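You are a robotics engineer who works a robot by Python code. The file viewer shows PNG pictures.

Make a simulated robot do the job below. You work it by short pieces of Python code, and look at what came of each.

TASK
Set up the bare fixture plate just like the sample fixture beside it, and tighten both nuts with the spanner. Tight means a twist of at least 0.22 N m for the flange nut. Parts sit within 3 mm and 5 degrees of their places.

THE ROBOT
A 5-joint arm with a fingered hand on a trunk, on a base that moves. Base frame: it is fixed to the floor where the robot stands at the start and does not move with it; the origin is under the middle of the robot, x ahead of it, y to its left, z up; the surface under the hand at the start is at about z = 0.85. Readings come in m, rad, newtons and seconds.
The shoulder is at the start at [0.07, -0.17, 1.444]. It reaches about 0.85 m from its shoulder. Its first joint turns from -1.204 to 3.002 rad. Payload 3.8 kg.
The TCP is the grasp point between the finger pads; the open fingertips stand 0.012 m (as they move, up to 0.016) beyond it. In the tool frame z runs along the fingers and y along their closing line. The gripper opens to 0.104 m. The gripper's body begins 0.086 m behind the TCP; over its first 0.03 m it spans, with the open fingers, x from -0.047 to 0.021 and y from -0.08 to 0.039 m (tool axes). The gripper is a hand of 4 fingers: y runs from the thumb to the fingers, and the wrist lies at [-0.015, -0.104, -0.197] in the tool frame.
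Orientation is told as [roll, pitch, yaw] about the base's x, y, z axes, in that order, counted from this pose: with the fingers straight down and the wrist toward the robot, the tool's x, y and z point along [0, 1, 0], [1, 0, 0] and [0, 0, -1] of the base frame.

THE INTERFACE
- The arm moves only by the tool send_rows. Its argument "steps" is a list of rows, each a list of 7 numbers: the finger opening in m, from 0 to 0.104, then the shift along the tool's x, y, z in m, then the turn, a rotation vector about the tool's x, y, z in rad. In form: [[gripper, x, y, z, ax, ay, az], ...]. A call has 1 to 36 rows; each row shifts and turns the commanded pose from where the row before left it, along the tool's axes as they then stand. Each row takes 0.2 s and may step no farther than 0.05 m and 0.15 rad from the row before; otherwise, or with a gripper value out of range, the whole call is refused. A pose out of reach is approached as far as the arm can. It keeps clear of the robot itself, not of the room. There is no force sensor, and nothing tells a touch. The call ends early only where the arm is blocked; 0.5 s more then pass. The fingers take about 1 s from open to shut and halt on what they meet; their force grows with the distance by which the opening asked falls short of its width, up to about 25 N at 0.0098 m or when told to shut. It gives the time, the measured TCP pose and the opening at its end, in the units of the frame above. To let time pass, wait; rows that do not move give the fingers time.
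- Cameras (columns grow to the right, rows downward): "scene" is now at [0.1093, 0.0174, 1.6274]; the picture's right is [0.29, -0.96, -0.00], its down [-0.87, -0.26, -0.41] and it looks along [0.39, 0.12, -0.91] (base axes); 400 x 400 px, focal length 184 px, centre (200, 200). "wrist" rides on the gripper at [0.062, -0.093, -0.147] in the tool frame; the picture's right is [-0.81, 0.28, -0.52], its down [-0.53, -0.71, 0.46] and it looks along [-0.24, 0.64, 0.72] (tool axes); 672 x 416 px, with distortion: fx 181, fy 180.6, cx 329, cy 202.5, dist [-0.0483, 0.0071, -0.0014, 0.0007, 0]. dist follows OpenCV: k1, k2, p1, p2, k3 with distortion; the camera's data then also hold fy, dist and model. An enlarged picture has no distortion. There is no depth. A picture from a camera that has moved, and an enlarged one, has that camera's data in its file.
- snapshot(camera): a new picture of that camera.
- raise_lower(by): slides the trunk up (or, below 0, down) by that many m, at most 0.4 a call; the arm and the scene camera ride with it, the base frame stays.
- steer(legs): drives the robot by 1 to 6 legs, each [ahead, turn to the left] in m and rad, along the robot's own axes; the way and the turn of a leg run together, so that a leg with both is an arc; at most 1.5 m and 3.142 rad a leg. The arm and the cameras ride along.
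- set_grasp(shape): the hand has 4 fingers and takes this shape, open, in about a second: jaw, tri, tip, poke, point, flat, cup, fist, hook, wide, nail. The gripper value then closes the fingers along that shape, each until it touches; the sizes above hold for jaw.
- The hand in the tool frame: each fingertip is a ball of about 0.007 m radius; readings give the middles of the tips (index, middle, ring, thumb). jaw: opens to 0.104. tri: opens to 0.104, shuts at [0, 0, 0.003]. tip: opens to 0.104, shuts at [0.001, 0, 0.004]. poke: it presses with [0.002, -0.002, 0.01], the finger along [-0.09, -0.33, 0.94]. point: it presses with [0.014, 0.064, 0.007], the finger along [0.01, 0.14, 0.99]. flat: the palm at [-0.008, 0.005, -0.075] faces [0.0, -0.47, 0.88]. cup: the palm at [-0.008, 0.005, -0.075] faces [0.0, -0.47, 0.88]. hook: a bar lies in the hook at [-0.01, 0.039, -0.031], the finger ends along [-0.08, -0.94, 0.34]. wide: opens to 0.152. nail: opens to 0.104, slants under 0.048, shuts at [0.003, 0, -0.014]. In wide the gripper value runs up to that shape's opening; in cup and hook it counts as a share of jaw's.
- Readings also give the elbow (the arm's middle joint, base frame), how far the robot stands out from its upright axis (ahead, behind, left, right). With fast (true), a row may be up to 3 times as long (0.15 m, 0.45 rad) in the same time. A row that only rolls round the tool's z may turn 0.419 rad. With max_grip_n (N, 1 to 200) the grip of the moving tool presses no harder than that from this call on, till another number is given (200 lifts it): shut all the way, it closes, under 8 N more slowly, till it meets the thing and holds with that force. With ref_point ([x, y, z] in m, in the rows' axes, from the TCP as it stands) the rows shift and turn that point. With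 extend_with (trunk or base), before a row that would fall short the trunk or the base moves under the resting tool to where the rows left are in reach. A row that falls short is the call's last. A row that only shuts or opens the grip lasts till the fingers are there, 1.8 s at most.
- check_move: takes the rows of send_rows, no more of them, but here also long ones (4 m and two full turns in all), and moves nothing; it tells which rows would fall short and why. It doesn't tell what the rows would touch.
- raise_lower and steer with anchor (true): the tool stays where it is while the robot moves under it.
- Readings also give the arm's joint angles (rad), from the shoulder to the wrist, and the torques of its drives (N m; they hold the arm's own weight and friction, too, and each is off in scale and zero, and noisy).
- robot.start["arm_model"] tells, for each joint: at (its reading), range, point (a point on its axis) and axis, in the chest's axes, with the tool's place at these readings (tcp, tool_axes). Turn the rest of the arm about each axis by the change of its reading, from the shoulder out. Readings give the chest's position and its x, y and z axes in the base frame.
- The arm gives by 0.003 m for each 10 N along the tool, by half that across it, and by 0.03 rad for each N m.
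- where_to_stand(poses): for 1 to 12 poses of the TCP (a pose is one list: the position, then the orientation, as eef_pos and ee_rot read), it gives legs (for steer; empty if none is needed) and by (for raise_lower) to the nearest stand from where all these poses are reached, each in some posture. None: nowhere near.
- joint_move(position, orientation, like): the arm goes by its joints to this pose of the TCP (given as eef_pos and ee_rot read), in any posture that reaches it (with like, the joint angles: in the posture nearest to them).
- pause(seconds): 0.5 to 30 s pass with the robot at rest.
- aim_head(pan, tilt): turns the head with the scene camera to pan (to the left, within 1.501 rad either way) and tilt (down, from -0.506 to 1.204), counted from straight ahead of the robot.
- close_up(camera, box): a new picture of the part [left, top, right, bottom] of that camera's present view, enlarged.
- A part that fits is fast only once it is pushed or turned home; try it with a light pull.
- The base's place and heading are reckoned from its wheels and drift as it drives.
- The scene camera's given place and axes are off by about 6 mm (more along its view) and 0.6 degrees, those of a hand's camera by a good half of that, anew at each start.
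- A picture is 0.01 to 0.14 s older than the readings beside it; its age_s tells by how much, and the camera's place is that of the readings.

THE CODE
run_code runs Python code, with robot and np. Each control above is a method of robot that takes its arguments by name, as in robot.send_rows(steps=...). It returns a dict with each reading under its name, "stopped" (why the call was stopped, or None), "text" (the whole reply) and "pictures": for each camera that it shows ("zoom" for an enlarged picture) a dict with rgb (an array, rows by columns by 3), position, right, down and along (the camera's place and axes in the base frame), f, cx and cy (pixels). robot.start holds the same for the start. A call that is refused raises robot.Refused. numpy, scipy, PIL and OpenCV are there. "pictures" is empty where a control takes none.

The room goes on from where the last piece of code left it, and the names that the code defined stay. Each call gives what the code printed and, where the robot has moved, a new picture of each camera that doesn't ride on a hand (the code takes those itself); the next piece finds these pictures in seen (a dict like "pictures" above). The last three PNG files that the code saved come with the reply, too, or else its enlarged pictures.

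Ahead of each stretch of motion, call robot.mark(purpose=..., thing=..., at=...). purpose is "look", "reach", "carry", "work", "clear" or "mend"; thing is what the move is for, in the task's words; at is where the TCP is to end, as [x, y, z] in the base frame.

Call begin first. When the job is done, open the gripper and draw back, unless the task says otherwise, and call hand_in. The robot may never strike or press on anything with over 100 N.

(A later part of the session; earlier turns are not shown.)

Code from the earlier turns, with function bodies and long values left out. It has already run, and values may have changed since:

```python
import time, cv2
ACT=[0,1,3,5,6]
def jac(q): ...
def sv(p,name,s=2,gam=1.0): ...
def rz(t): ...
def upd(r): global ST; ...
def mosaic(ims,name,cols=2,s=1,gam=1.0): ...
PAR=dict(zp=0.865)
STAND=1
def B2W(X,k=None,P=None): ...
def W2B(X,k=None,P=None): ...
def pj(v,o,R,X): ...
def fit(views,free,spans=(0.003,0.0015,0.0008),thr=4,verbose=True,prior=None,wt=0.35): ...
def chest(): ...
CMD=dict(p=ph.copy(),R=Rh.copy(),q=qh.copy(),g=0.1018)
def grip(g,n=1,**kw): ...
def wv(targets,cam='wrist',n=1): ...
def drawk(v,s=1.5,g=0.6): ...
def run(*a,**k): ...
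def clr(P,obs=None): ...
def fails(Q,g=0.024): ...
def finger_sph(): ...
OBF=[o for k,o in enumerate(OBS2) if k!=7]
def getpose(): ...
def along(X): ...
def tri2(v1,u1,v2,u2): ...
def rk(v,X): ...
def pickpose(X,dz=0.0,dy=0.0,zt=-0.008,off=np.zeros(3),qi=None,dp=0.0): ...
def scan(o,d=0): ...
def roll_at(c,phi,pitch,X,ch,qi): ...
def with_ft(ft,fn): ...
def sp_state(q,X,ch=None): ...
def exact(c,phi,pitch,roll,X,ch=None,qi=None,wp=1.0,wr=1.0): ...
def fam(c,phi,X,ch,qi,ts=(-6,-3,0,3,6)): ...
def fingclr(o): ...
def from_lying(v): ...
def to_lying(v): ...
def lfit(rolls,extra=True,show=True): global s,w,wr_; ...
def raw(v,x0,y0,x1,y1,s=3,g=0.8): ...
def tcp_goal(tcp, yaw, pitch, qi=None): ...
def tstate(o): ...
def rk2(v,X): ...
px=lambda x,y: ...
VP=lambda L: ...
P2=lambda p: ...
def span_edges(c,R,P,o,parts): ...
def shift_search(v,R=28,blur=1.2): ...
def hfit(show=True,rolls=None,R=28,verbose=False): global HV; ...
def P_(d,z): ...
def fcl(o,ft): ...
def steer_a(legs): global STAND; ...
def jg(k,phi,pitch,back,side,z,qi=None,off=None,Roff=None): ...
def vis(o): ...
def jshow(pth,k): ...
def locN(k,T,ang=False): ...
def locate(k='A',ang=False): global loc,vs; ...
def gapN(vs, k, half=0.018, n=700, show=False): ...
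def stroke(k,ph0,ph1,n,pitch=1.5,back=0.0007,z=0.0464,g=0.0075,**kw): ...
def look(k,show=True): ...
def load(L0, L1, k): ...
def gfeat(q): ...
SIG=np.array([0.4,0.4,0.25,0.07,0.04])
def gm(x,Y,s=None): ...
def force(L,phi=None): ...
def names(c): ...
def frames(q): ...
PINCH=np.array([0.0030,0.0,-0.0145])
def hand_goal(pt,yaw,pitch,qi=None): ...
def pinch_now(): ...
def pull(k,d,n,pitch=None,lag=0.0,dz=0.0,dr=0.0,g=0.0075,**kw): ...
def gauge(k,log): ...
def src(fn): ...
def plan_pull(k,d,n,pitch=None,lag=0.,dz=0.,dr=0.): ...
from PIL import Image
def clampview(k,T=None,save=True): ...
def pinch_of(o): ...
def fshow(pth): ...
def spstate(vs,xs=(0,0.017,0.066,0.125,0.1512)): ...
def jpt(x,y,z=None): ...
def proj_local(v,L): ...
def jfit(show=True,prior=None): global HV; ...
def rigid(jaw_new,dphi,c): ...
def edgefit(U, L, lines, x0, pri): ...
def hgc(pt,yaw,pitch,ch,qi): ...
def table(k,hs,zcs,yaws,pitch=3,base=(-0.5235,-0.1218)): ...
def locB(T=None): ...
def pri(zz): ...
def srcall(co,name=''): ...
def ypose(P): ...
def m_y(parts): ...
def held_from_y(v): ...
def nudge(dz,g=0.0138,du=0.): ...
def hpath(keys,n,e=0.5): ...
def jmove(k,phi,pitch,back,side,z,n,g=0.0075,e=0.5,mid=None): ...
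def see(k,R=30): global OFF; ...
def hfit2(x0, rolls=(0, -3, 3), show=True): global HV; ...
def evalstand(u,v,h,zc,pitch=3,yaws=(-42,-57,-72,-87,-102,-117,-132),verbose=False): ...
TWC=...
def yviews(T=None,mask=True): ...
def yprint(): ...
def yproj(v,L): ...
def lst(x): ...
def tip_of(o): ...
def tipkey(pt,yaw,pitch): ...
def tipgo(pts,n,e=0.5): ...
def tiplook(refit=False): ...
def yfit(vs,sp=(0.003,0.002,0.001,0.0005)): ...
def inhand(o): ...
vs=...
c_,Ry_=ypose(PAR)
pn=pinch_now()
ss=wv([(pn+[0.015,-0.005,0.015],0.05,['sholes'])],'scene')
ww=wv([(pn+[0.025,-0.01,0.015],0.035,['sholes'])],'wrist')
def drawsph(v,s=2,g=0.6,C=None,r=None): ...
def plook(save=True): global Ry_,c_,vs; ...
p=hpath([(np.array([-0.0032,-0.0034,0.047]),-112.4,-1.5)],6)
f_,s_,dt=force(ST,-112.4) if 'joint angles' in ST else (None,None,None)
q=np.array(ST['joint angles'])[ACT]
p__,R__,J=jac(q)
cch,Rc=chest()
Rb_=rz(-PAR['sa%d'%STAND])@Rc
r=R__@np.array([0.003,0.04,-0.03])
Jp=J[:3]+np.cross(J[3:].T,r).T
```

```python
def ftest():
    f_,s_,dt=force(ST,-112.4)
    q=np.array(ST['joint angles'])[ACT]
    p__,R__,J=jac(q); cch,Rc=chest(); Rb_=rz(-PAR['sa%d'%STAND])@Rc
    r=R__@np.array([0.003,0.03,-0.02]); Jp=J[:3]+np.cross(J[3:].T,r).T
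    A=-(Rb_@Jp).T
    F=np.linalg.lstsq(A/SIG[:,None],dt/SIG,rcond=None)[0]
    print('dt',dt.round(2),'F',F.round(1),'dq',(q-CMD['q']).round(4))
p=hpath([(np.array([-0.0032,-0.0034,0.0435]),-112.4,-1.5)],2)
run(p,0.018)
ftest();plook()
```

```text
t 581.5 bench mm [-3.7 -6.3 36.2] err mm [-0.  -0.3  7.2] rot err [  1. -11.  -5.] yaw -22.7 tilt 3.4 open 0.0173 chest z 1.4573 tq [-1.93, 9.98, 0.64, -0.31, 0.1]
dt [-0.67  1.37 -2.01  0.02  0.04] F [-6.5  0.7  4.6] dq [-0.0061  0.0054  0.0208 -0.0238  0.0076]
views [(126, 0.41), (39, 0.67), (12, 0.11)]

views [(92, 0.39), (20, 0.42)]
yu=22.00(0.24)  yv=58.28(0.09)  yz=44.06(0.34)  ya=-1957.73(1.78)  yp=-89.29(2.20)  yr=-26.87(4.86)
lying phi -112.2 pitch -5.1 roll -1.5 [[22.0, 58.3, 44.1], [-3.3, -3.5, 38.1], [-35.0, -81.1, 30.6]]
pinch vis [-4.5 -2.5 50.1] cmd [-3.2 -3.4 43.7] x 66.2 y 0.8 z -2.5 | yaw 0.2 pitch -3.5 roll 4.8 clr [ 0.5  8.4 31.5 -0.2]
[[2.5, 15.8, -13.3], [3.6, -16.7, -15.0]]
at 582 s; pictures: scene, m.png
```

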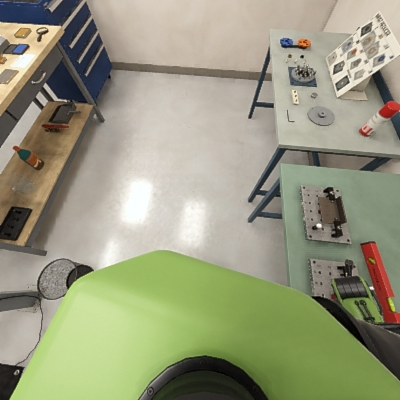

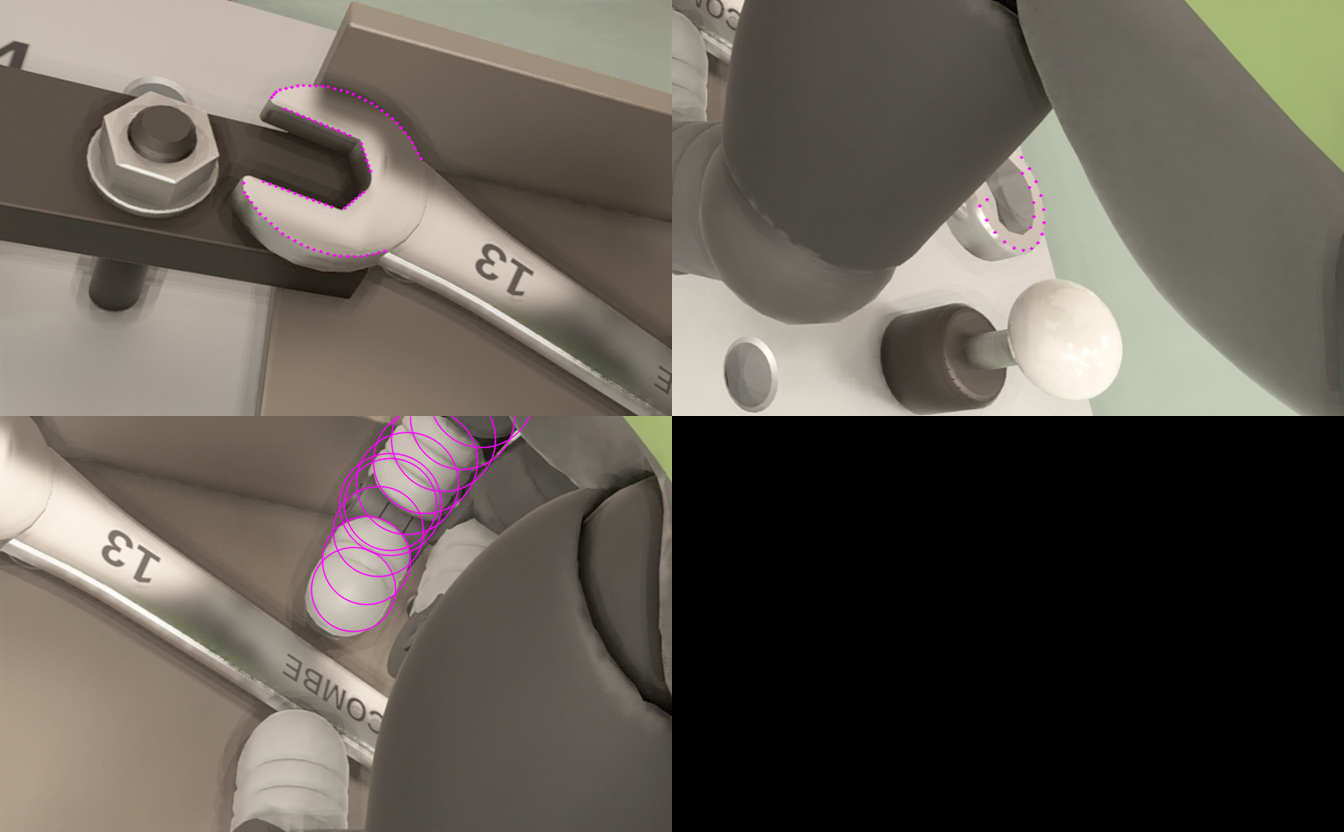

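```python
tips_save=ST['fingertips']
ST['fingertips']=[[0.0026,0.0152,-0.0139],tips_save[1],tips_save[2],[0.0036,-0.0167,-0.015]]
def clr4(o):
    C,r=finger_sph(); P=W2B(o[0]+C@o[1].T)
    pin=np.min([np.linalg.norm(P-[0.02,-0.04,z],axis=1)-r-rr for z,rr in ((0.0362,0.0018),(0.033,0.003),(0.030,0.004))])
    return np.round([fingclr(o)[0]-1.3,fingclr(o)[1],pin*1e3,(clr(P,[OBF[7]])-r).min()*1e3],1)
for x in (0.067,0.072,0.076,0.080,0.084):
    for push in (0,0.002,0.004,0.006):
        pt=c_+Ry_[:,0]*x-Ry_[:,1]*(0.0012+push); hz=pt[2]; pt[2]=0.0403
        o=hand_goal(pt,-112.3-push*300,-1.5)
        print(x,push,(pt*1e3).round(1),'hz %.1f'%(hz*1e3),tstate(o)[1].round(1),clr4(o))
ST['fingertips']=tips_save
```

```text
0.067 0 [-4.4 -3.  40.3] hz 38.1 [-112.3   -1.5    2.2] [-4.7 -1.1 15.5 14.1]
0.067 0.002 [-6.2 -2.3 40.3] hz 38.2 [-112.9   -1.5    2.1] [-2.9 -1.1 15.6 14.2]
0.067 0.004 [-8.1 -1.5 40.3] hz 38.2 [-113.5   -1.5    2. ] [-1.  -1.1 15.9 14.3]
0.067 0.006 [-9.9 -0.8 40.3] hz 38.3 [-114.1   -1.5    2. ] [ 0.9 -1.1 16.2 14.5]
0.072 0 [-6.3 -7.6 40.3] hz 37.7 [-112.3   -1.5    2.2] [-3.  -1.1 11.  13.3]
0.072 0.002 [-8.1 -6.9 40.3] hz 37.7 [-112.9   -1.5    2.1] [-1.1 -1.1 11.2 13.3]
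0.072 0.004 [-10.   -6.1  40.3] hz 37.8 [-113.5   -1.5    2. ] [ 0.8 -1.1 11.5 13.4]
0.072 0.006 [-11.8  -5.4  40.3] hz 37.8 [-114.1   -1.5    1.9] [ 2.6 -1.1 12.1 13.5]
0.076 0 [ -7.8 -11.3  40.3] hz 37.3 [-112.3   -1.5    2.1] [-1.6 -1.1  7.5 13.3]
0.076 0.002 [ -9.6 -10.6  40.3] hz 37.4 [-112.9   -1.5    2.1] [ 0.3 -1.1  7.8 13.2]
0.076 0.004 [-11.5  -9.8  40.3] hz 37.4 [-113.5   -1.5    2. ] [ 2.2 -1.1  8.3 13.3]
0.076 0.006 [-13.3  -9.1  40.3] hz 37.5 [-114.1   -1.5    1.9] [ 3.9 -1.1  9.  13.5]
0.08 0 [ -9.3 -15.   40.3] hz 37.0 [-112.3   -1.5    2.1] [-0.2 -1.1  4.3 12.9]
0.08 0.002 [-11.1 -14.3  40.3] hz 37.0 [-112.9   -1.5    2. ] [ 1.7 -1.1  4.7 13.2]
0.08 0.004 [-13.  -13.5  40.3] hz 37.1 [-113.5   -1.5    2. ] [ 3.4 -1.1  5.4 13.4]
0.08 0.006 [-14.8 -12.8  40.3] hz 37.1 [-114.1   -1.5    1.9] [ 5.2 -1.1  6.3 13.8]
0.084 0 [-10.8 -18.7  40.3] hz 36.6 [-112.3   -1.5    2. ] [ 1.2 -1.1  1.5  9.3]
0.084 0.002 [-12.6 -18.   40.3] hz 36.7 [-112.9   -1.5    2. ] [ 3.  -1.1  2.1  9.7]
0.084 0.004 [-14.5 -17.2  40.3] hz 36.7 [-113.5   -1.5    1.9] [ 4.7 -1.1  3.1 10.1]
0.084 0.006 [-16.3 -16.5  40.3] hz 36.8 [-114.1   -1.5    1.9] [ 6.5 -1.1  4.2 10.6]
at 582 s; pictures: none, as the robot has not moved
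```

```python
robot.mark(purpose='mend',thing='spanner: pinch it clear of the flange',at=B2W(np.array([-0.0105,-0.019,0.026])).tolist())
COR=np.array([0.001,-0.0007,0.0006])
p=hpath([(np.array([-0.0062,-0.0065,0.0515]),-112.4,-1.5),(np.array([-0.0100,-0.0165,0.0505])+COR,-112.5,-1.5),(np.array([-0.0103,-0.0168,0.0462])+COR,-112.5,-1.5)],6)
assert not fails([o[2] for o in p],0.018)[0]
run(p,0.018)
ftest();plook()
```

```text
t 583.0 bench mm [ -8.7 -20.6  31.9] err mm [ 1.  -0.4 -0.4] rot err [-2.  7. -0.] yaw -22.6 tilt 2.8 open 0.0198 chest z 1.4581 tq [-2.37, 8.04, 2.47, -0.27, 0.08]
dt [-0.58 -0.27 -0.11  0.08  0.02] F [0.1 0.1 1.2] dq [-0.0076  0.0036  0.0044 -0.0026  0.0055]
views [(128, 0.32), (30, 0.3), (10, 0.18)]

views [(93, 0.41), (6, 0.46)]
yu=21.97(0.30)  yv=58.17(0.06)  yz=44.02(0.39)  ya=-1958.63(2.31)  yp=-91.37(2.92)  yr=-29.04(6.02)
lying phi -112.2 pitch -5.2 roll -1.7 [[22.0, 58.2, 44.0], [-3.3, -3.6, 37.9], [-35.2, -81.1, 30.2]]
pinch vis [-10.4 -17.3  46.7] cmd [ -9.3 -17.4  46.5] x 82.1 y 0.8 z -4.3 | yaw 0.1 pitch -3.8 roll 4.4 clr [ 3.3  5.2 18.7 -5.2]
[[2.9, 17.0, -13.6], [3.6, -16.7, -15.0]]
at 583 s; pictures: scene, m.png
```

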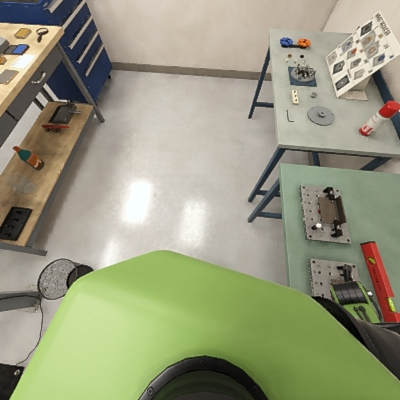

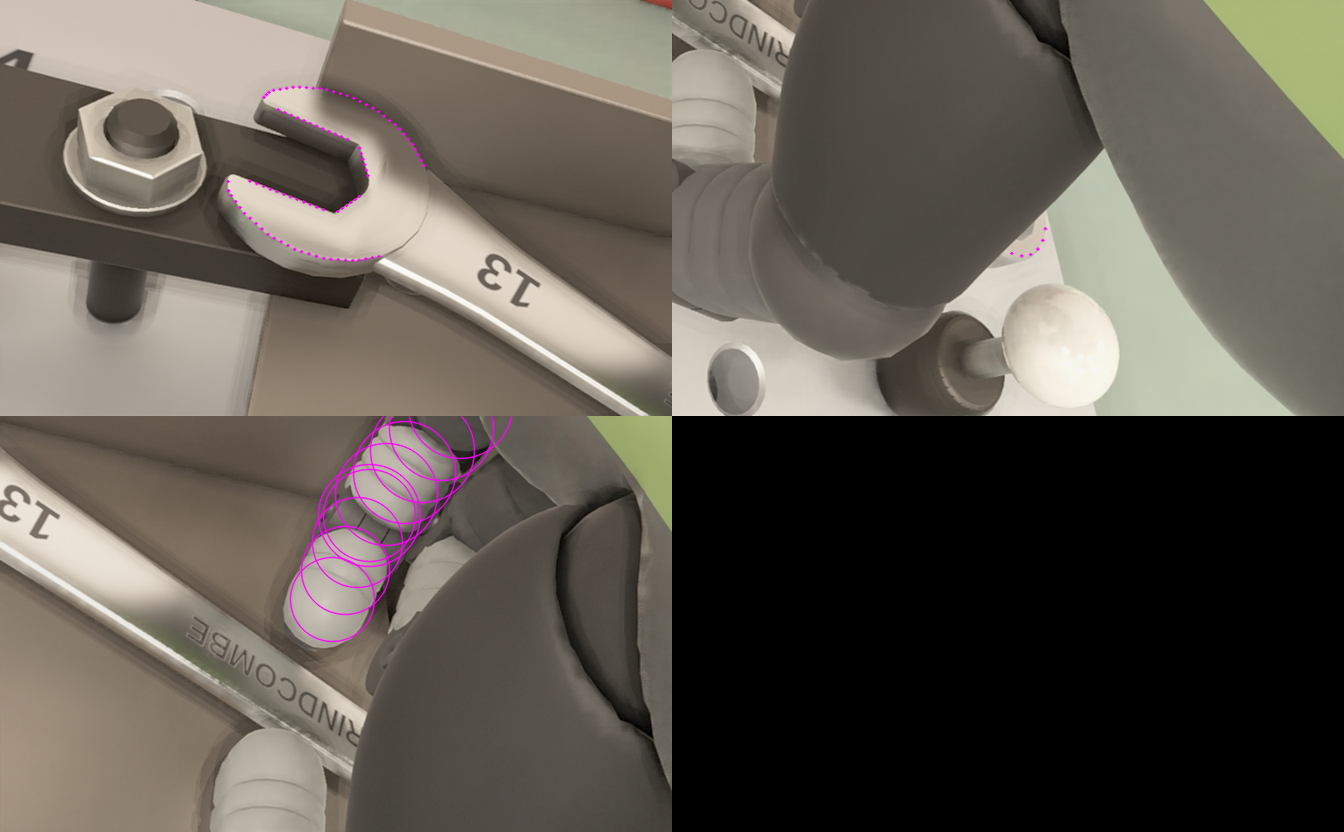

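```python
p=hpath([(np.array([-0.0100,-0.0171,0.0404]),-112.5,-1.5)],4)
run(p,0.0148)
ftest();plook()
```

```text
t 584.3 bench mm [-10.2 -20.   25.9] err mm [ 0.4 -0.3  0. ] rot err [ 3. -2. -5.] yaw -22.8 tilt 2.5 open 0.0142 chest z 1.4574 tq [-1.27, 9.21, 2.32, -0.23, 0.11]
dt [ 0.52  0.9  -0.27  0.1   0.05] F [-2.4 -0.6  0.3] dq [-0.002  -0.0015  0.0018 -0.0014  0.0057]
views [(126, 0.37), (26, 0.47), (9, 0.13)]

views [(93, 0.63), (5, 0.18)]
yu=21.54(0.33)  yv=58.28(0.07)  yz=44.20(0.42)  ya=-1960.71(2.59)  yp=-87.24(3.11)  yr=-30.00(6.37)
lying phi -112.3 pitch -5.0 roll -1.7 [[21.5, 58.3, 44.2], [-3.9, -3.4, 38.4], [-35.9, -81.0, 31.0]]
pinch vis [-11.2 -16.9  40.9] cmd [-10.1 -17.2  40.6] x 82.2 y 1.5 z -10.6 | yaw 0.3 pitch -3.3 roll 3.9 clr [ 3.  -0.8 15.2 -9.9]
[[3.1, 14.9, -12.9], [3.2, -14.4, -14.7]]
at 584 s; pictures: scene, m.png
```

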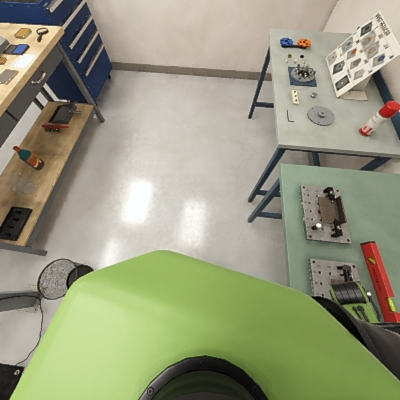

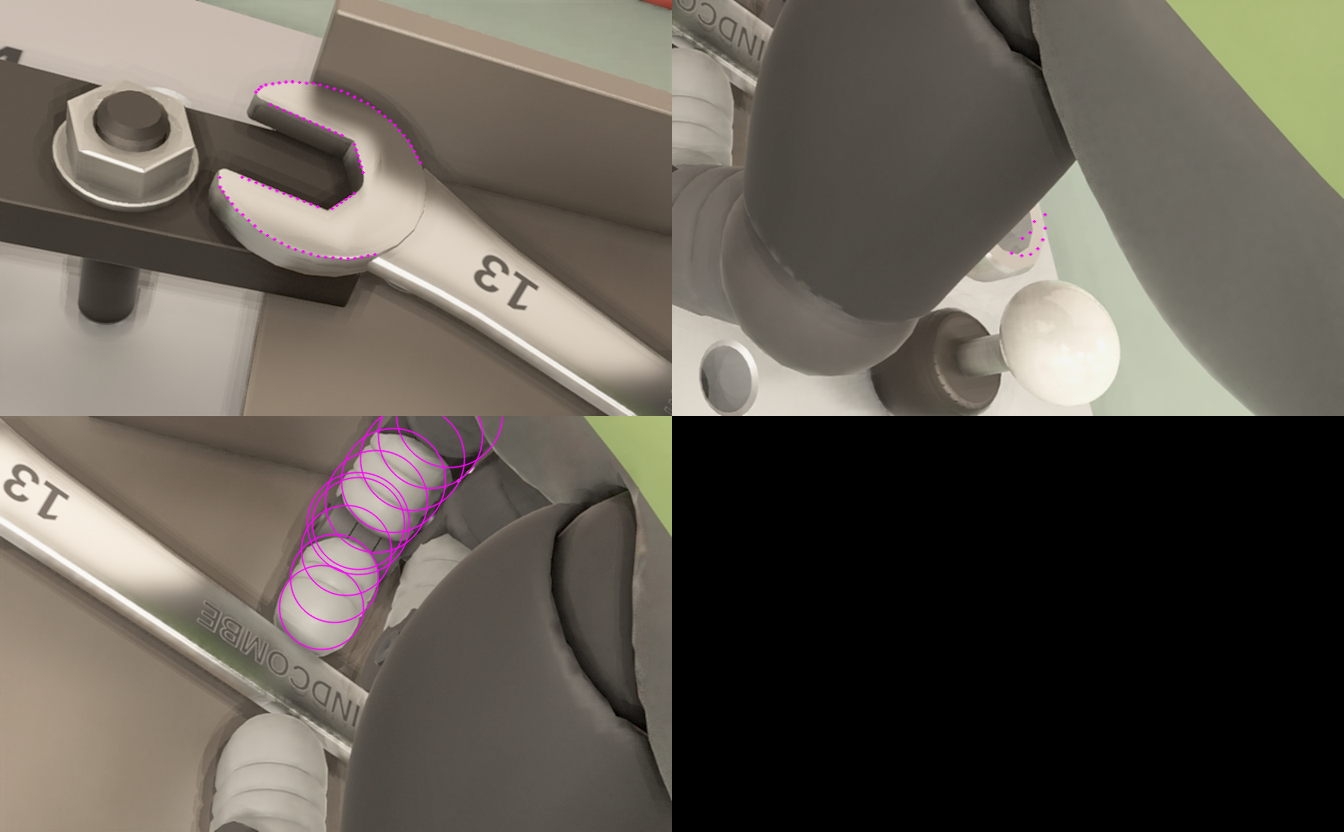

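```python
p=hpath([(np.array([-0.0100,-0.0171,0.0395]),-112.5,-1.5)],1)
run(p,0.0148)
grip(0.0075,max_grip_n=3)
ftest();plook()
held_from_y(vs[0]);print(getpose())
```

```text
t 585.0 bench mm [ -9.7 -19.7  26. ] err mm [ 0.8 -0.   1. ] rot err [ 3. -4. -4.] yaw -22.7 tilt 2.6 open 0.0151 chest z 1.4574 tq [-2.07, 10.1, 1.94, -0.5, 0.14]
t 586.0 bench mm [ -9.5 -19.8  26. ] err mm [ 1.1 -0.3  1. ] rot err [ 1.  0. -3.] yaw -22.7 tilt 2.4 open 0.0111 chest z 1.4574 tq [-1.36, 7.38, 2.15, -0.12, 0.0]
tips [[2.6, 12.1, -13.8], [-7.5, -3.9, -52.0], [-25.1, -5.4, -59.7], [3.2, -13.9, -16.3]]
dt [ 0.41 -0.95 -0.43  0.21 -0.06] F [-0.2 -0.3  3.1] dq [-0.002  -0.      0.0039 -0.0017  0.0055]
views [(125, 0.31), (30, 0.38), (9, 0.25)]

views [(93, 0.35), (11, 0.38)]
yu=21.60(0.30)  yv=58.24(0.06)  yz=44.09(0.39)  ya=-1982.44(2.58)  yp=-89.81(2.79)  yr=-28.31(5.96)
lying phi -113.6 pitch -5.1 roll -1.6 [[21.6, 58.2, 44.1], [-5.2, -2.9, 38.1], [-38.8, -79.7, 30.5]]
pinch vis [-10.3 -16.9  39.8] cmd [-10.  -16.9  39.5] x 81.9 y -1.0 z -11.5 | yaw -1.0 pitch -3.5 roll 3.7 clr [ 4.5 -1.1 14.3 -9. ]
[[2.6, 12.1, -13.8], [3.2, -13.9, -16.3]]
[ 0.0139 -0.0008 -0.0122  1.0035  3.4639  3.6695]
at 586 s; pictures: scene, m.png
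```

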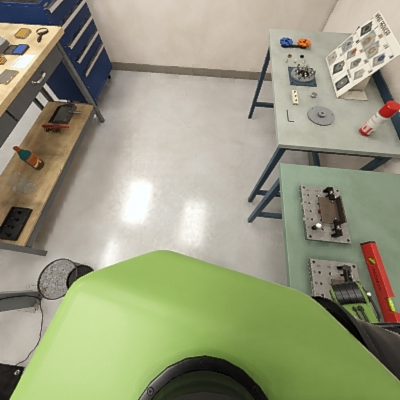

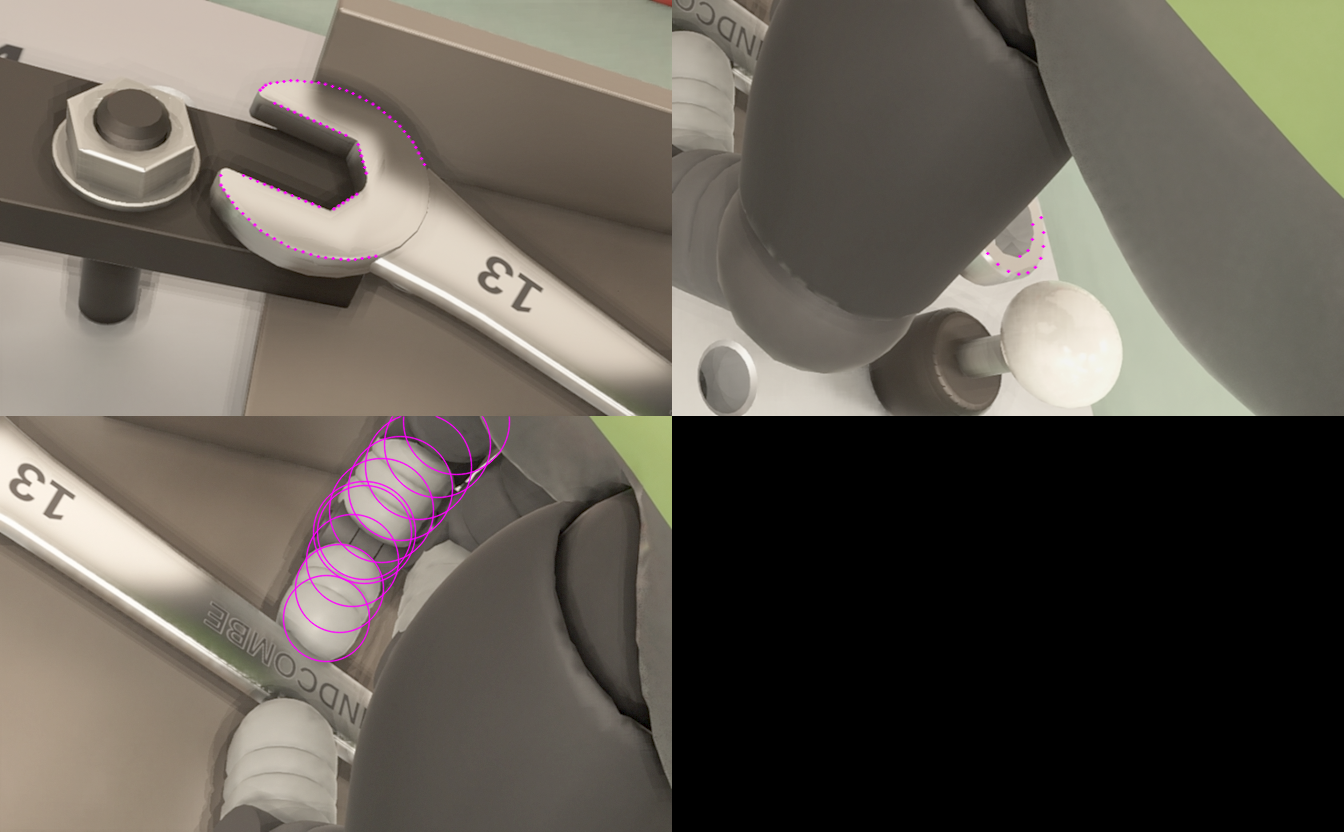

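```python
robot.mark(purpose='mend',thing='spanner: rest its ring on the ball post for a proper pinch',at=B2W(np.array([-0.025,-0.02,0.035])).tolist())
p=hpath([(np.array([-0.0094,-0.0173,0.0465]),-112.3,2.0)],4)
run(p,0.0075)
PAR['yp']+=np.radians(4.9);PAR['yz']-=0.0008;PAR['ya']+=np.radians(0.5)
plook()
```

```text
t 587.1 bench mm [ -9.6 -21.1  32.4] err mm [ 0.3 -0.2  0.2] rot err [ 0.  2. -0.] yaw -22.3 tilt 3.9 open 0.011 chest z 1.4566 tq [-1.01, 7.99, 2.73, -0.49, 0.05]
views [(126, 0.35), (33, 0.35), (9, 0.33)]

views [(93, 0.44), (5, 2.59)]
yu=19.60(0.32)  yv=59.03(0.09)  yz=43.31(0.42)  ya=-1955.36(2.36)  yp=-15.51(2.96)  yr=-3.01(6.44)
lying phi -112.0 pitch -0.9 roll -0.2 [[19.6, 59.0, 43.3], [-5.5, -3.1, 42.3], [-37.1, -81.1, 41.0]]
pinch vis [-10.6 -16.9  45.6] cmd [ -9.5 -17.5  46.3] x 81.8 y -0.7 z -11.0 | yaw 0.2 pitch -2.7 roll 3.7 clr [ 7.2  5.  20.6 -5.3]
[[2.8, 12.4, -13.9], [3.2, -13.9, -16.3]]
at 587 s; pictures: scene, m.png
```

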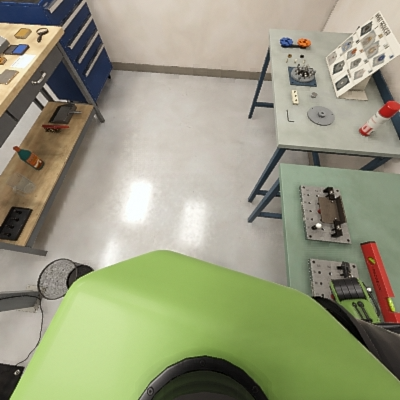

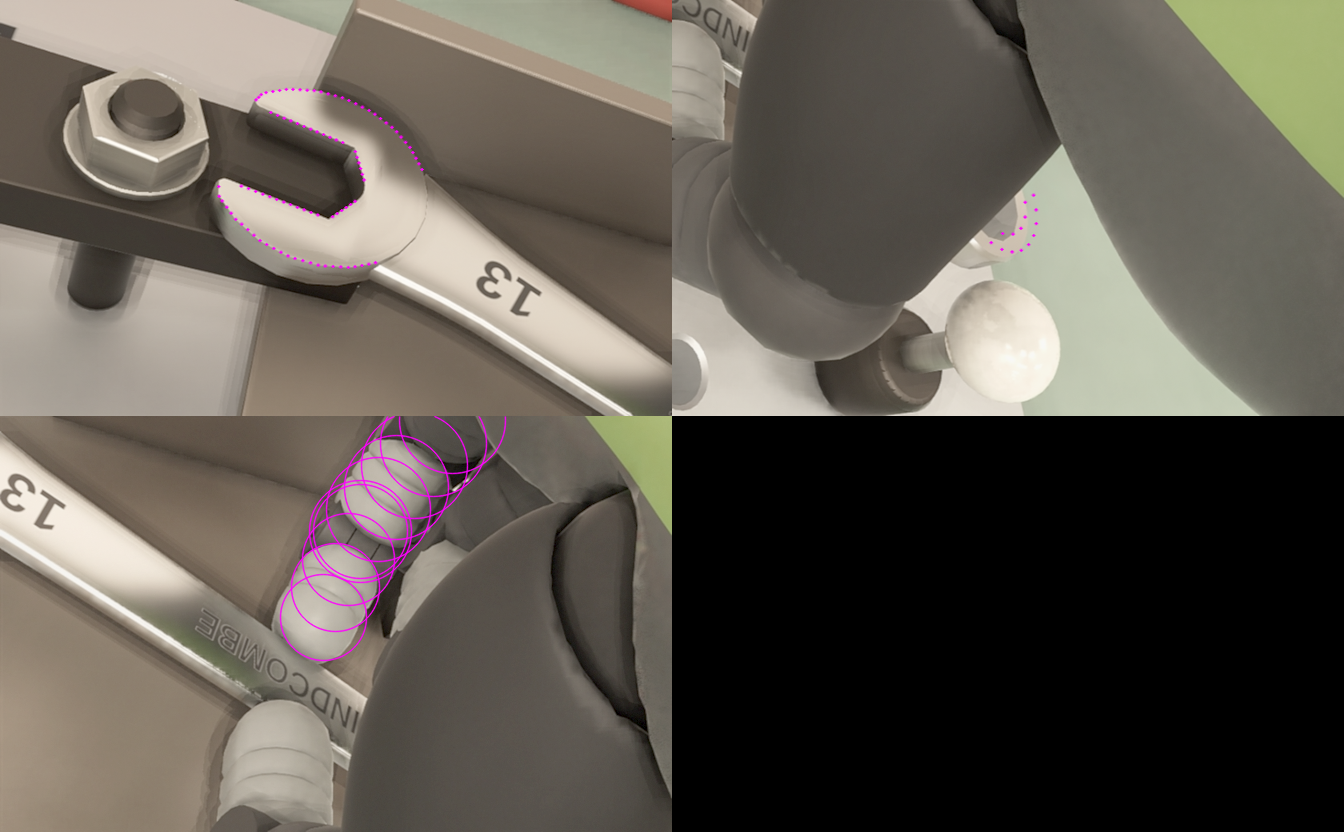

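```python
p=hpath([(np.array([-0.0097,-0.0177,0.0520]),-112.4,5.5),(np.array([-0.0135,-0.0187,0.0548]),-114.5,7),(np.array([-0.0235,-0.0209,0.0548]),-120.8,7)],9)
print([tstate(o)[1].round(1).tolist() for o in p][-1])
assert not fails([o[2] for o in p],0.0075)[0]
run(p,0.0075)
PAR.update(yu=0.017,yv=0.0501,yz=0.0442,ya=np.radians(-120.6),yp=np.radians(4.5))
plook()
```

```text
[-120.8, 7.0, 6.3]
t 589.4 bench mm [-25.7 -26.2  40.1] err mm [-1.1 -0.4 -0.8] rot err [-0.  4.  1.] yaw -30.4 tilt 9.3 open 0.0073 chest z 1.4566 tq [-0.01, 7.95, 2.62, -0.46, 0.03]
views [(131, 0.4), (42, 0.55), (7, 0.19)]

views [(49, 1.27)]
yu=15.66(0.71)  yv=50.86(0.35)  yz=45.83(0.91)  ya=-2107.39(9.78)  yp=67.08(7.61)  yr=-16.77(11.45)
lying phi -120.7 pitch 3.8 roll -1.0 [[15.7, 50.9, 45.8], [-18.5, -6.6, 50.3], [-61.4, -78.8, 56.0]]
pinch vis [-25.1 -20.4  53.7] cmd [-23.6 -20.9  54.6] x 82.5 y -1.6 z -12.3 | yaw -0.2 pitch -3.1 roll 7.2 clr [26.2 12.1 36.5 -0.7]
[[2.9, 11.5, -12.6], [3.2, -12.1, -15.1]]
at 589 s; pictures: scene, m.png
```

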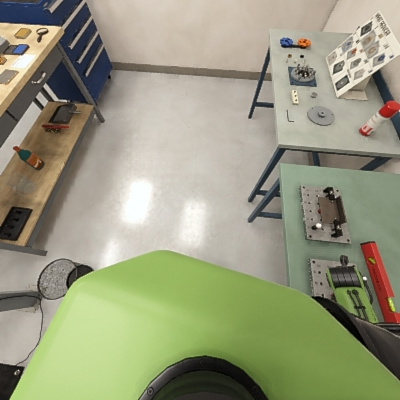

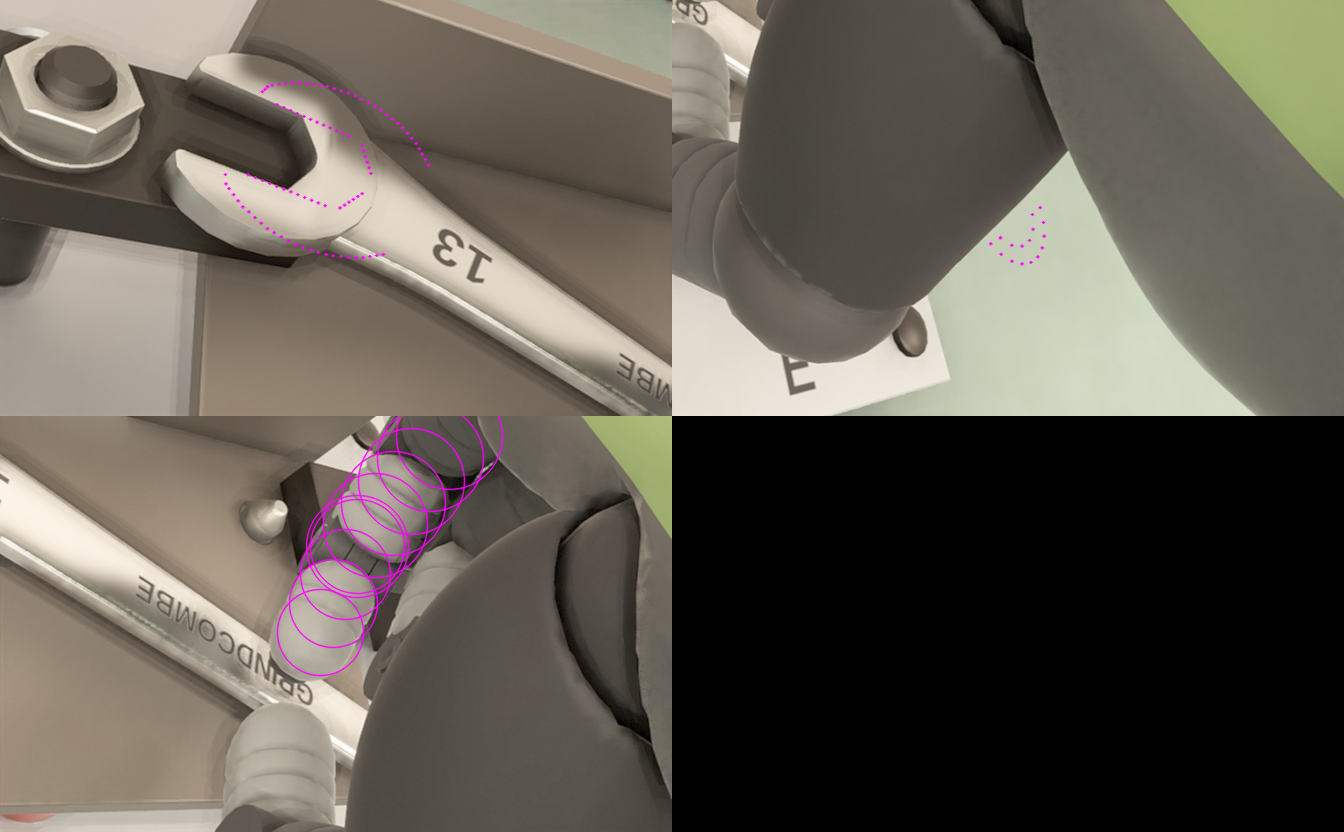

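```python
PAR.update(yu=0.021,yv=0.058,yz=0.0438,ya=np.radians(-115),yp=np.radians(-5.2),yr=-0.02)
vs=yviews(TWC,True)
fit([vs[-3],vs[-2]],dict(yu=0.004,yv=0.004,yz=0.001,ya=0.06,yp=0.01,yr=0.05),(0.003,0.002,0.001,0.0005),thr=2); yprint()
fit([vs[-3],vs[-2]],dict(yu=0.004,yv=0.004,yz=0.001,ya=0.06,yp=0.01,yr=0.05),(0.002,0.001,0.0005),thr=2); yprint()
mosaic([drawk(v,1) for v in vs[-3:]]+[vs[-1].p],'m.png',2,1)
w=robot.snapshot(camera='wrist')['pictures']['wrist']
sv(w,'w.png',2,0.8)
```

```text
views [(131, 0.39), (42, 0.56), (7, 0.16)]

views [(93, 0.29), (37, 1.32)]
yu=18.87(0.37)  yv=57.83(0.15)  yz=43.92(0.47)  ya=-1982.60(3.94)  yp=-90.36(4.68)  yr=-31.08(5.92)
lying phi -113.6 pitch -5.2 roll -1.8 [[18.9, 57.8, 43.9], [-7.9, -3.3, 37.9], [-41.6, -80.1, 30.3]]
views [(93, 0.25), (38, 1.38)]
yu=18.82(0.37)  yv=57.85(0.15)  yz=43.98(0.47)  ya=-1983.12(3.97)  yp=-90.05(4.72)  yr=-31.67(5.93)
lying phi -113.6 pitch -5.2 roll -1.8 [[18.8, 57.9, 44.0], [-8.0, -3.2, 38.0], [-41.7, -80.0, 30.4]]
at 589 s; pictures: m.png, w.png
```

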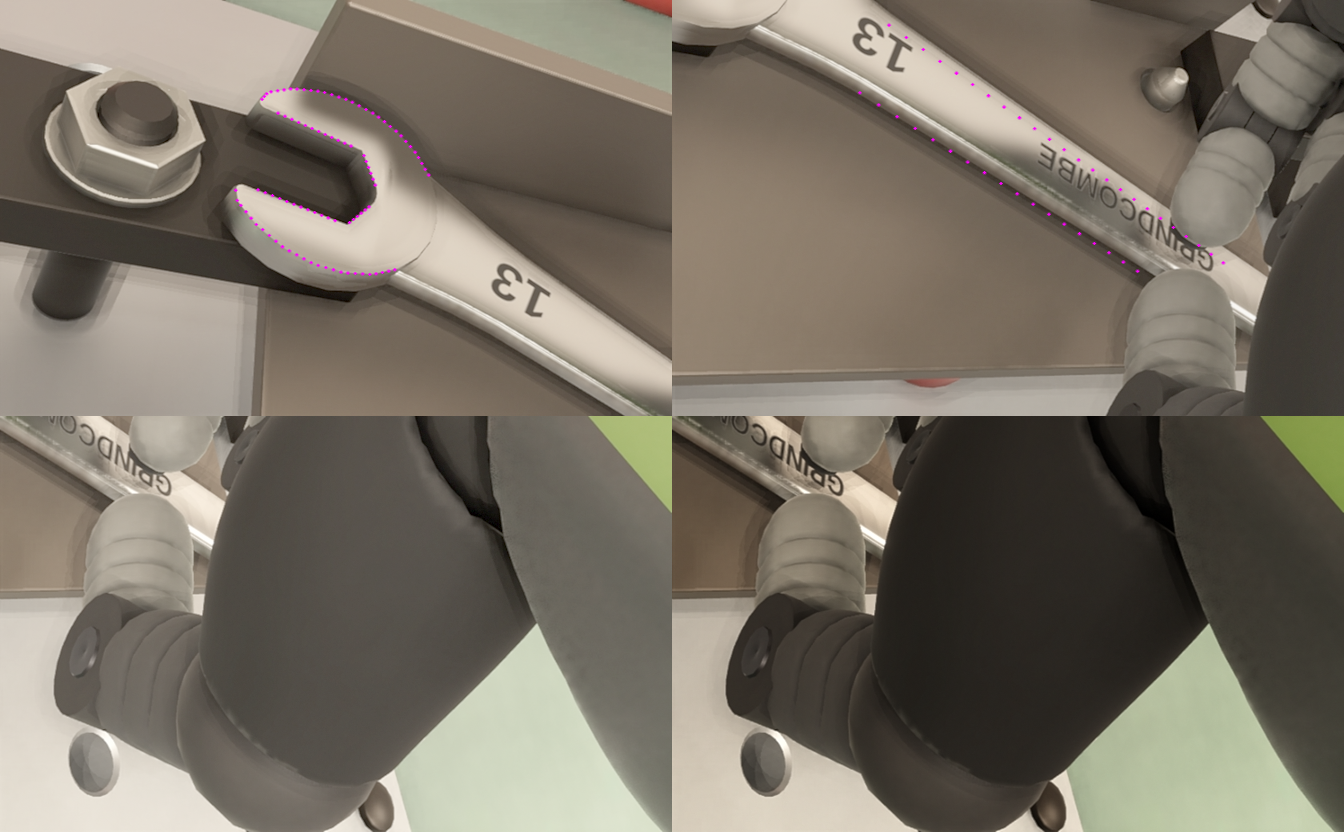

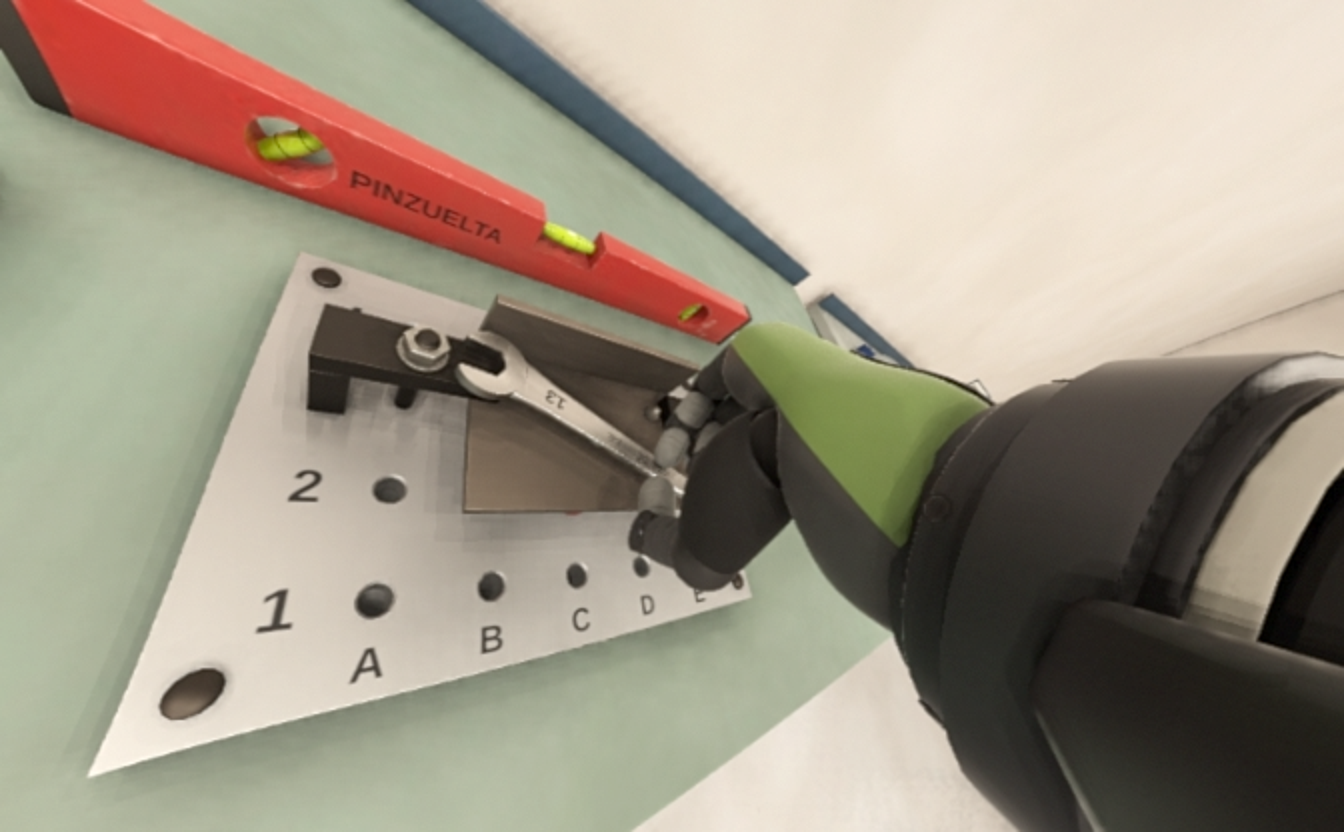

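```python
PAR['ya']=np.radians(-112.5)
fit([vs[-3],vs[-2]],dict(yu=0.002,yv=0.002,yz=0.0005,ya=0.02,yp=0.003,yr=0.05),(0.0007,0.0005),thr=2); yprint()
mosaic([drawk(vs[-2],2)],'m.png',1,1)
c_,Ry_=ypose(PAR)
def clr5(o,yi=0.015,yt=-0.0148):
    sv_=ST['fingertips']
    ST['fingertips']=[[0.003,yi,-0.0136],sv_[1],sv_[2],[0.0033,yt,-0.015]]
    C,r=finger_sph(); ST['fingertips']=sv_
    P=W2B(o[0]+C@o[1].T)
    ball=(np.linalg.norm(P-[-0.06,-0.08,0.039],axis=1)-r-0.01).min()
    wp=(clr(P,[([-0.0364,-0.06,0.025],[0.043,0.06,0.0305])])-r).min()
    ce=(clr(P,[OBF[7]])-r).min()
    dn=np.hypot(np.maximum(np.hypot(P[:,0]-0.02,P[:,1]+0.08)-0.0078,0),np.maximum(P[:,2]-0.049,0))-r
    fl=(clr(P,[OBF[2]])-r).min()-0.0013
    return 'ball %.1f wp %.1f clampE %.1f nutE %.1f flange %.1f'%tuple(np.array([ball,wp,ce,dn.min(),fl])*1e3)
for x in (0.132,0.135,0.137):
  for pitch in (-4,0):
    pt=c_+Ry_[:,0]*x+[0,0,0.0005]
    o=hand_goal(pt,-112.6,pitch)
    print(x,(pt*1e3).round(1),tstate(o)[1].round(1),o[2].round(2),inhand(o));print('    open',clr5(o,0.017,-0.0167),'\n    15',clr5(o),'\n    shut',clr5(o,0.0115,-0.0125))
for pitch in (-2,2,5):
    for z in (0.050,0.056):
        o=hand_goal(np.array([-0.0518,-0.066,z]),-120.6,pitch)
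        print(tstate(o)[1].round(1),o[2].round(2),clr5(o,0.0115,-0.0125),clr5(o,0.017,-0.0167))
```

```text
views [(93, 0.36), (40, 1.76)]
yu=18.87(0.28)  yv=57.81(0.12)  yz=43.91(0.36)  ya=-1957.45(2.29)  yp=-88.20(2.58)  yr=-26.86(4.90)
lying phi -112.2 pitch -5.1 roll -1.5 [[18.9, 57.8, 43.9], [-6.4, -4.0, 38.0], [-38.1, -81.6, 30.6]]
0.132 [-30.9 -63.9  32.8] [-112.6   -4.    -1.3] [-0.79  0.75  1.83 -1.27  2.3 ] x 132.0 y 0.0 z -14.0 | yaw 0.4 pitch -1.0 roll 0.2
    open ball 7.4 wp 1.8 clampE -3.5 nutE -4.4 flange 25.0 
    15 ball 7.2 wp 0.1 clampE -2.0 nutE -3.1 flange 26.0 
    shut ball 6.8 wp -1.8 clampE 0.9 nutE -0.3 flange 27.8
0.132 [-30.9 -63.9  32.8] [-112.6   -0.     0.7] [-0.74  0.73  1.82 -1.37  2.21] x 132.0 y -0.0 z -14.0 | yaw 0.3 pitch -5.1 roll 2.3
    open ball 7.7 wp 1.6 clampE -2.6 nutE -3.7 flange 24.0 
    15 ball 7.6 wp -0.1 clampE -1.1 nutE -2.0 flange 25.0 
    shut ball 7.2 wp -2.1 clampE 1.6 nutE 0.6 flange 26.9
0.135 [-32.  -66.7  32.5] [-112.6   -4.    -1.5] [-0.8   0.76  1.83 -1.27  2.3 ] x 135.0 y 0.0 z -14.0 | yaw 0.4 pitch -1.0 roll 0.1
    open ball 4.5 wp 2.8 clampE -2.8 nutE -3.2 flange 27.7 
    15 ball 4.3 wp 1.1 clampE -1.2 nutE -1.9 flange 28.5 
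    shut ball 3.8 wp -0.7 clampE 1.8 nutE 0.8 flange 30.2
0.135 [-32.  -66.7  32.5] [-112.6    0.     0.6] [-0.75  0.73  1.82 -1.36  2.22] x 135.0 y -0.0 z -14.0 | yaw 0.3 pitch -5.0 roll 2.2
    open ball 4.8 wp 2.6 clampE -1.8 nutE -2.5 flange 26.6 
    15 ball 4.7 wp 1.0 clampE -0.4 nutE -1.2 flange 27.5 
    shut ball 4.3 wp -0.9 clampE 2.4 nutE 1.4 flange 29.3
0.137 [-32.7 -68.5  32.3] [-112.6   -4.    -1.6] [-0.81  0.76  1.83 -1.26  2.31] x 137.0 y 0.0 z -14.0 | yaw 0.4 pitch -1.0 roll -0.1
    open ball 2.5 wp 3.6 clampE -2.3 nutE -2.0 flange 29.5 
    15 ball 2.4 wp 2.1 clampE -0.6 nutE -0.8 flange 30.3 
    shut ball 1.9 wp 0.5 clampE 2.5 nutE 1.8 flange 31.9
0.137 [-32.7 -68.5  32.3] [-112.6    0.     0.5] [-0.76  0.73  1.82 -1.36  2.22] x 137.0 y -0.0 z -14.0 | yaw 0.3 pitch -5.0 roll 2.1
    open ball 2.9 wp 3.5 clampE -1.4 nutE -1.6 flange 28.4 
    15 ball 2.8 wp 2.0 clampE 0.1 nutE -0.4 flange 29.2 
    shut ball 2.3 wp 0.3 clampE 3.0 nutE 2.1 flange 31.0
[-120.6   -2.     1.6] [-0.75  0.7   1.92 -1.52  2.34] ball 5.1 wp 15.4 clampE 30.0 nutE 29.6 flange 54.0 ball 7.5 wp 15.6 clampE 25.7 nutE 25.6 flange 51.2
[-120.6   -2.     2.2] [-0.75  0.71  1.94 -1.54  2.34] ball 8.4 wp 19.8 clampE 32.7 nutE 32.0 flange 55.8 ball 10.4 wp 20.0 clampE 28.7 nutE 27.9 flange 52.8
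[-120.6    2.     3.6] [-0.7   0.68  1.9  -1.6   2.25] ball 4.9 wp 15.9 clampE 30.3 nutE 29.8 flange 53.3 ball 7.2 wp 16.3 clampE 26.1 nutE 25.8 flange 50.6
[-120.6    2.     4.1] [-0.7   0.69  1.92 -1.62  2.26] ball 7.9 wp 20.3 clampE 33.1 nutE 32.3 flange 55.3 ball 9.6 wp 20.8 clampE 29.3 nutE 28.2 flange 52.4
[-120.6    5.     4.7] [-0.66  0.66  1.88 -1.65  2.19] ball 4.7 wp 16.3 clampE 30.5 nutE 29.9 flange 52.7 ball 7.1 wp 16.9 clampE 26.3 nutE 25.9 flange 49.8
[-120.6    5.     5.2] [-0.67  0.67  1.9  -1.67  2.2 ] ball 7.3 wp 20.7 clampE 33.3 nutE 32.4 flange 54.8 ball 9.0 wp 21.3 clampE 29.6 nutE 28.3 flange 51.9
at 589 s; pictures: m.png
```

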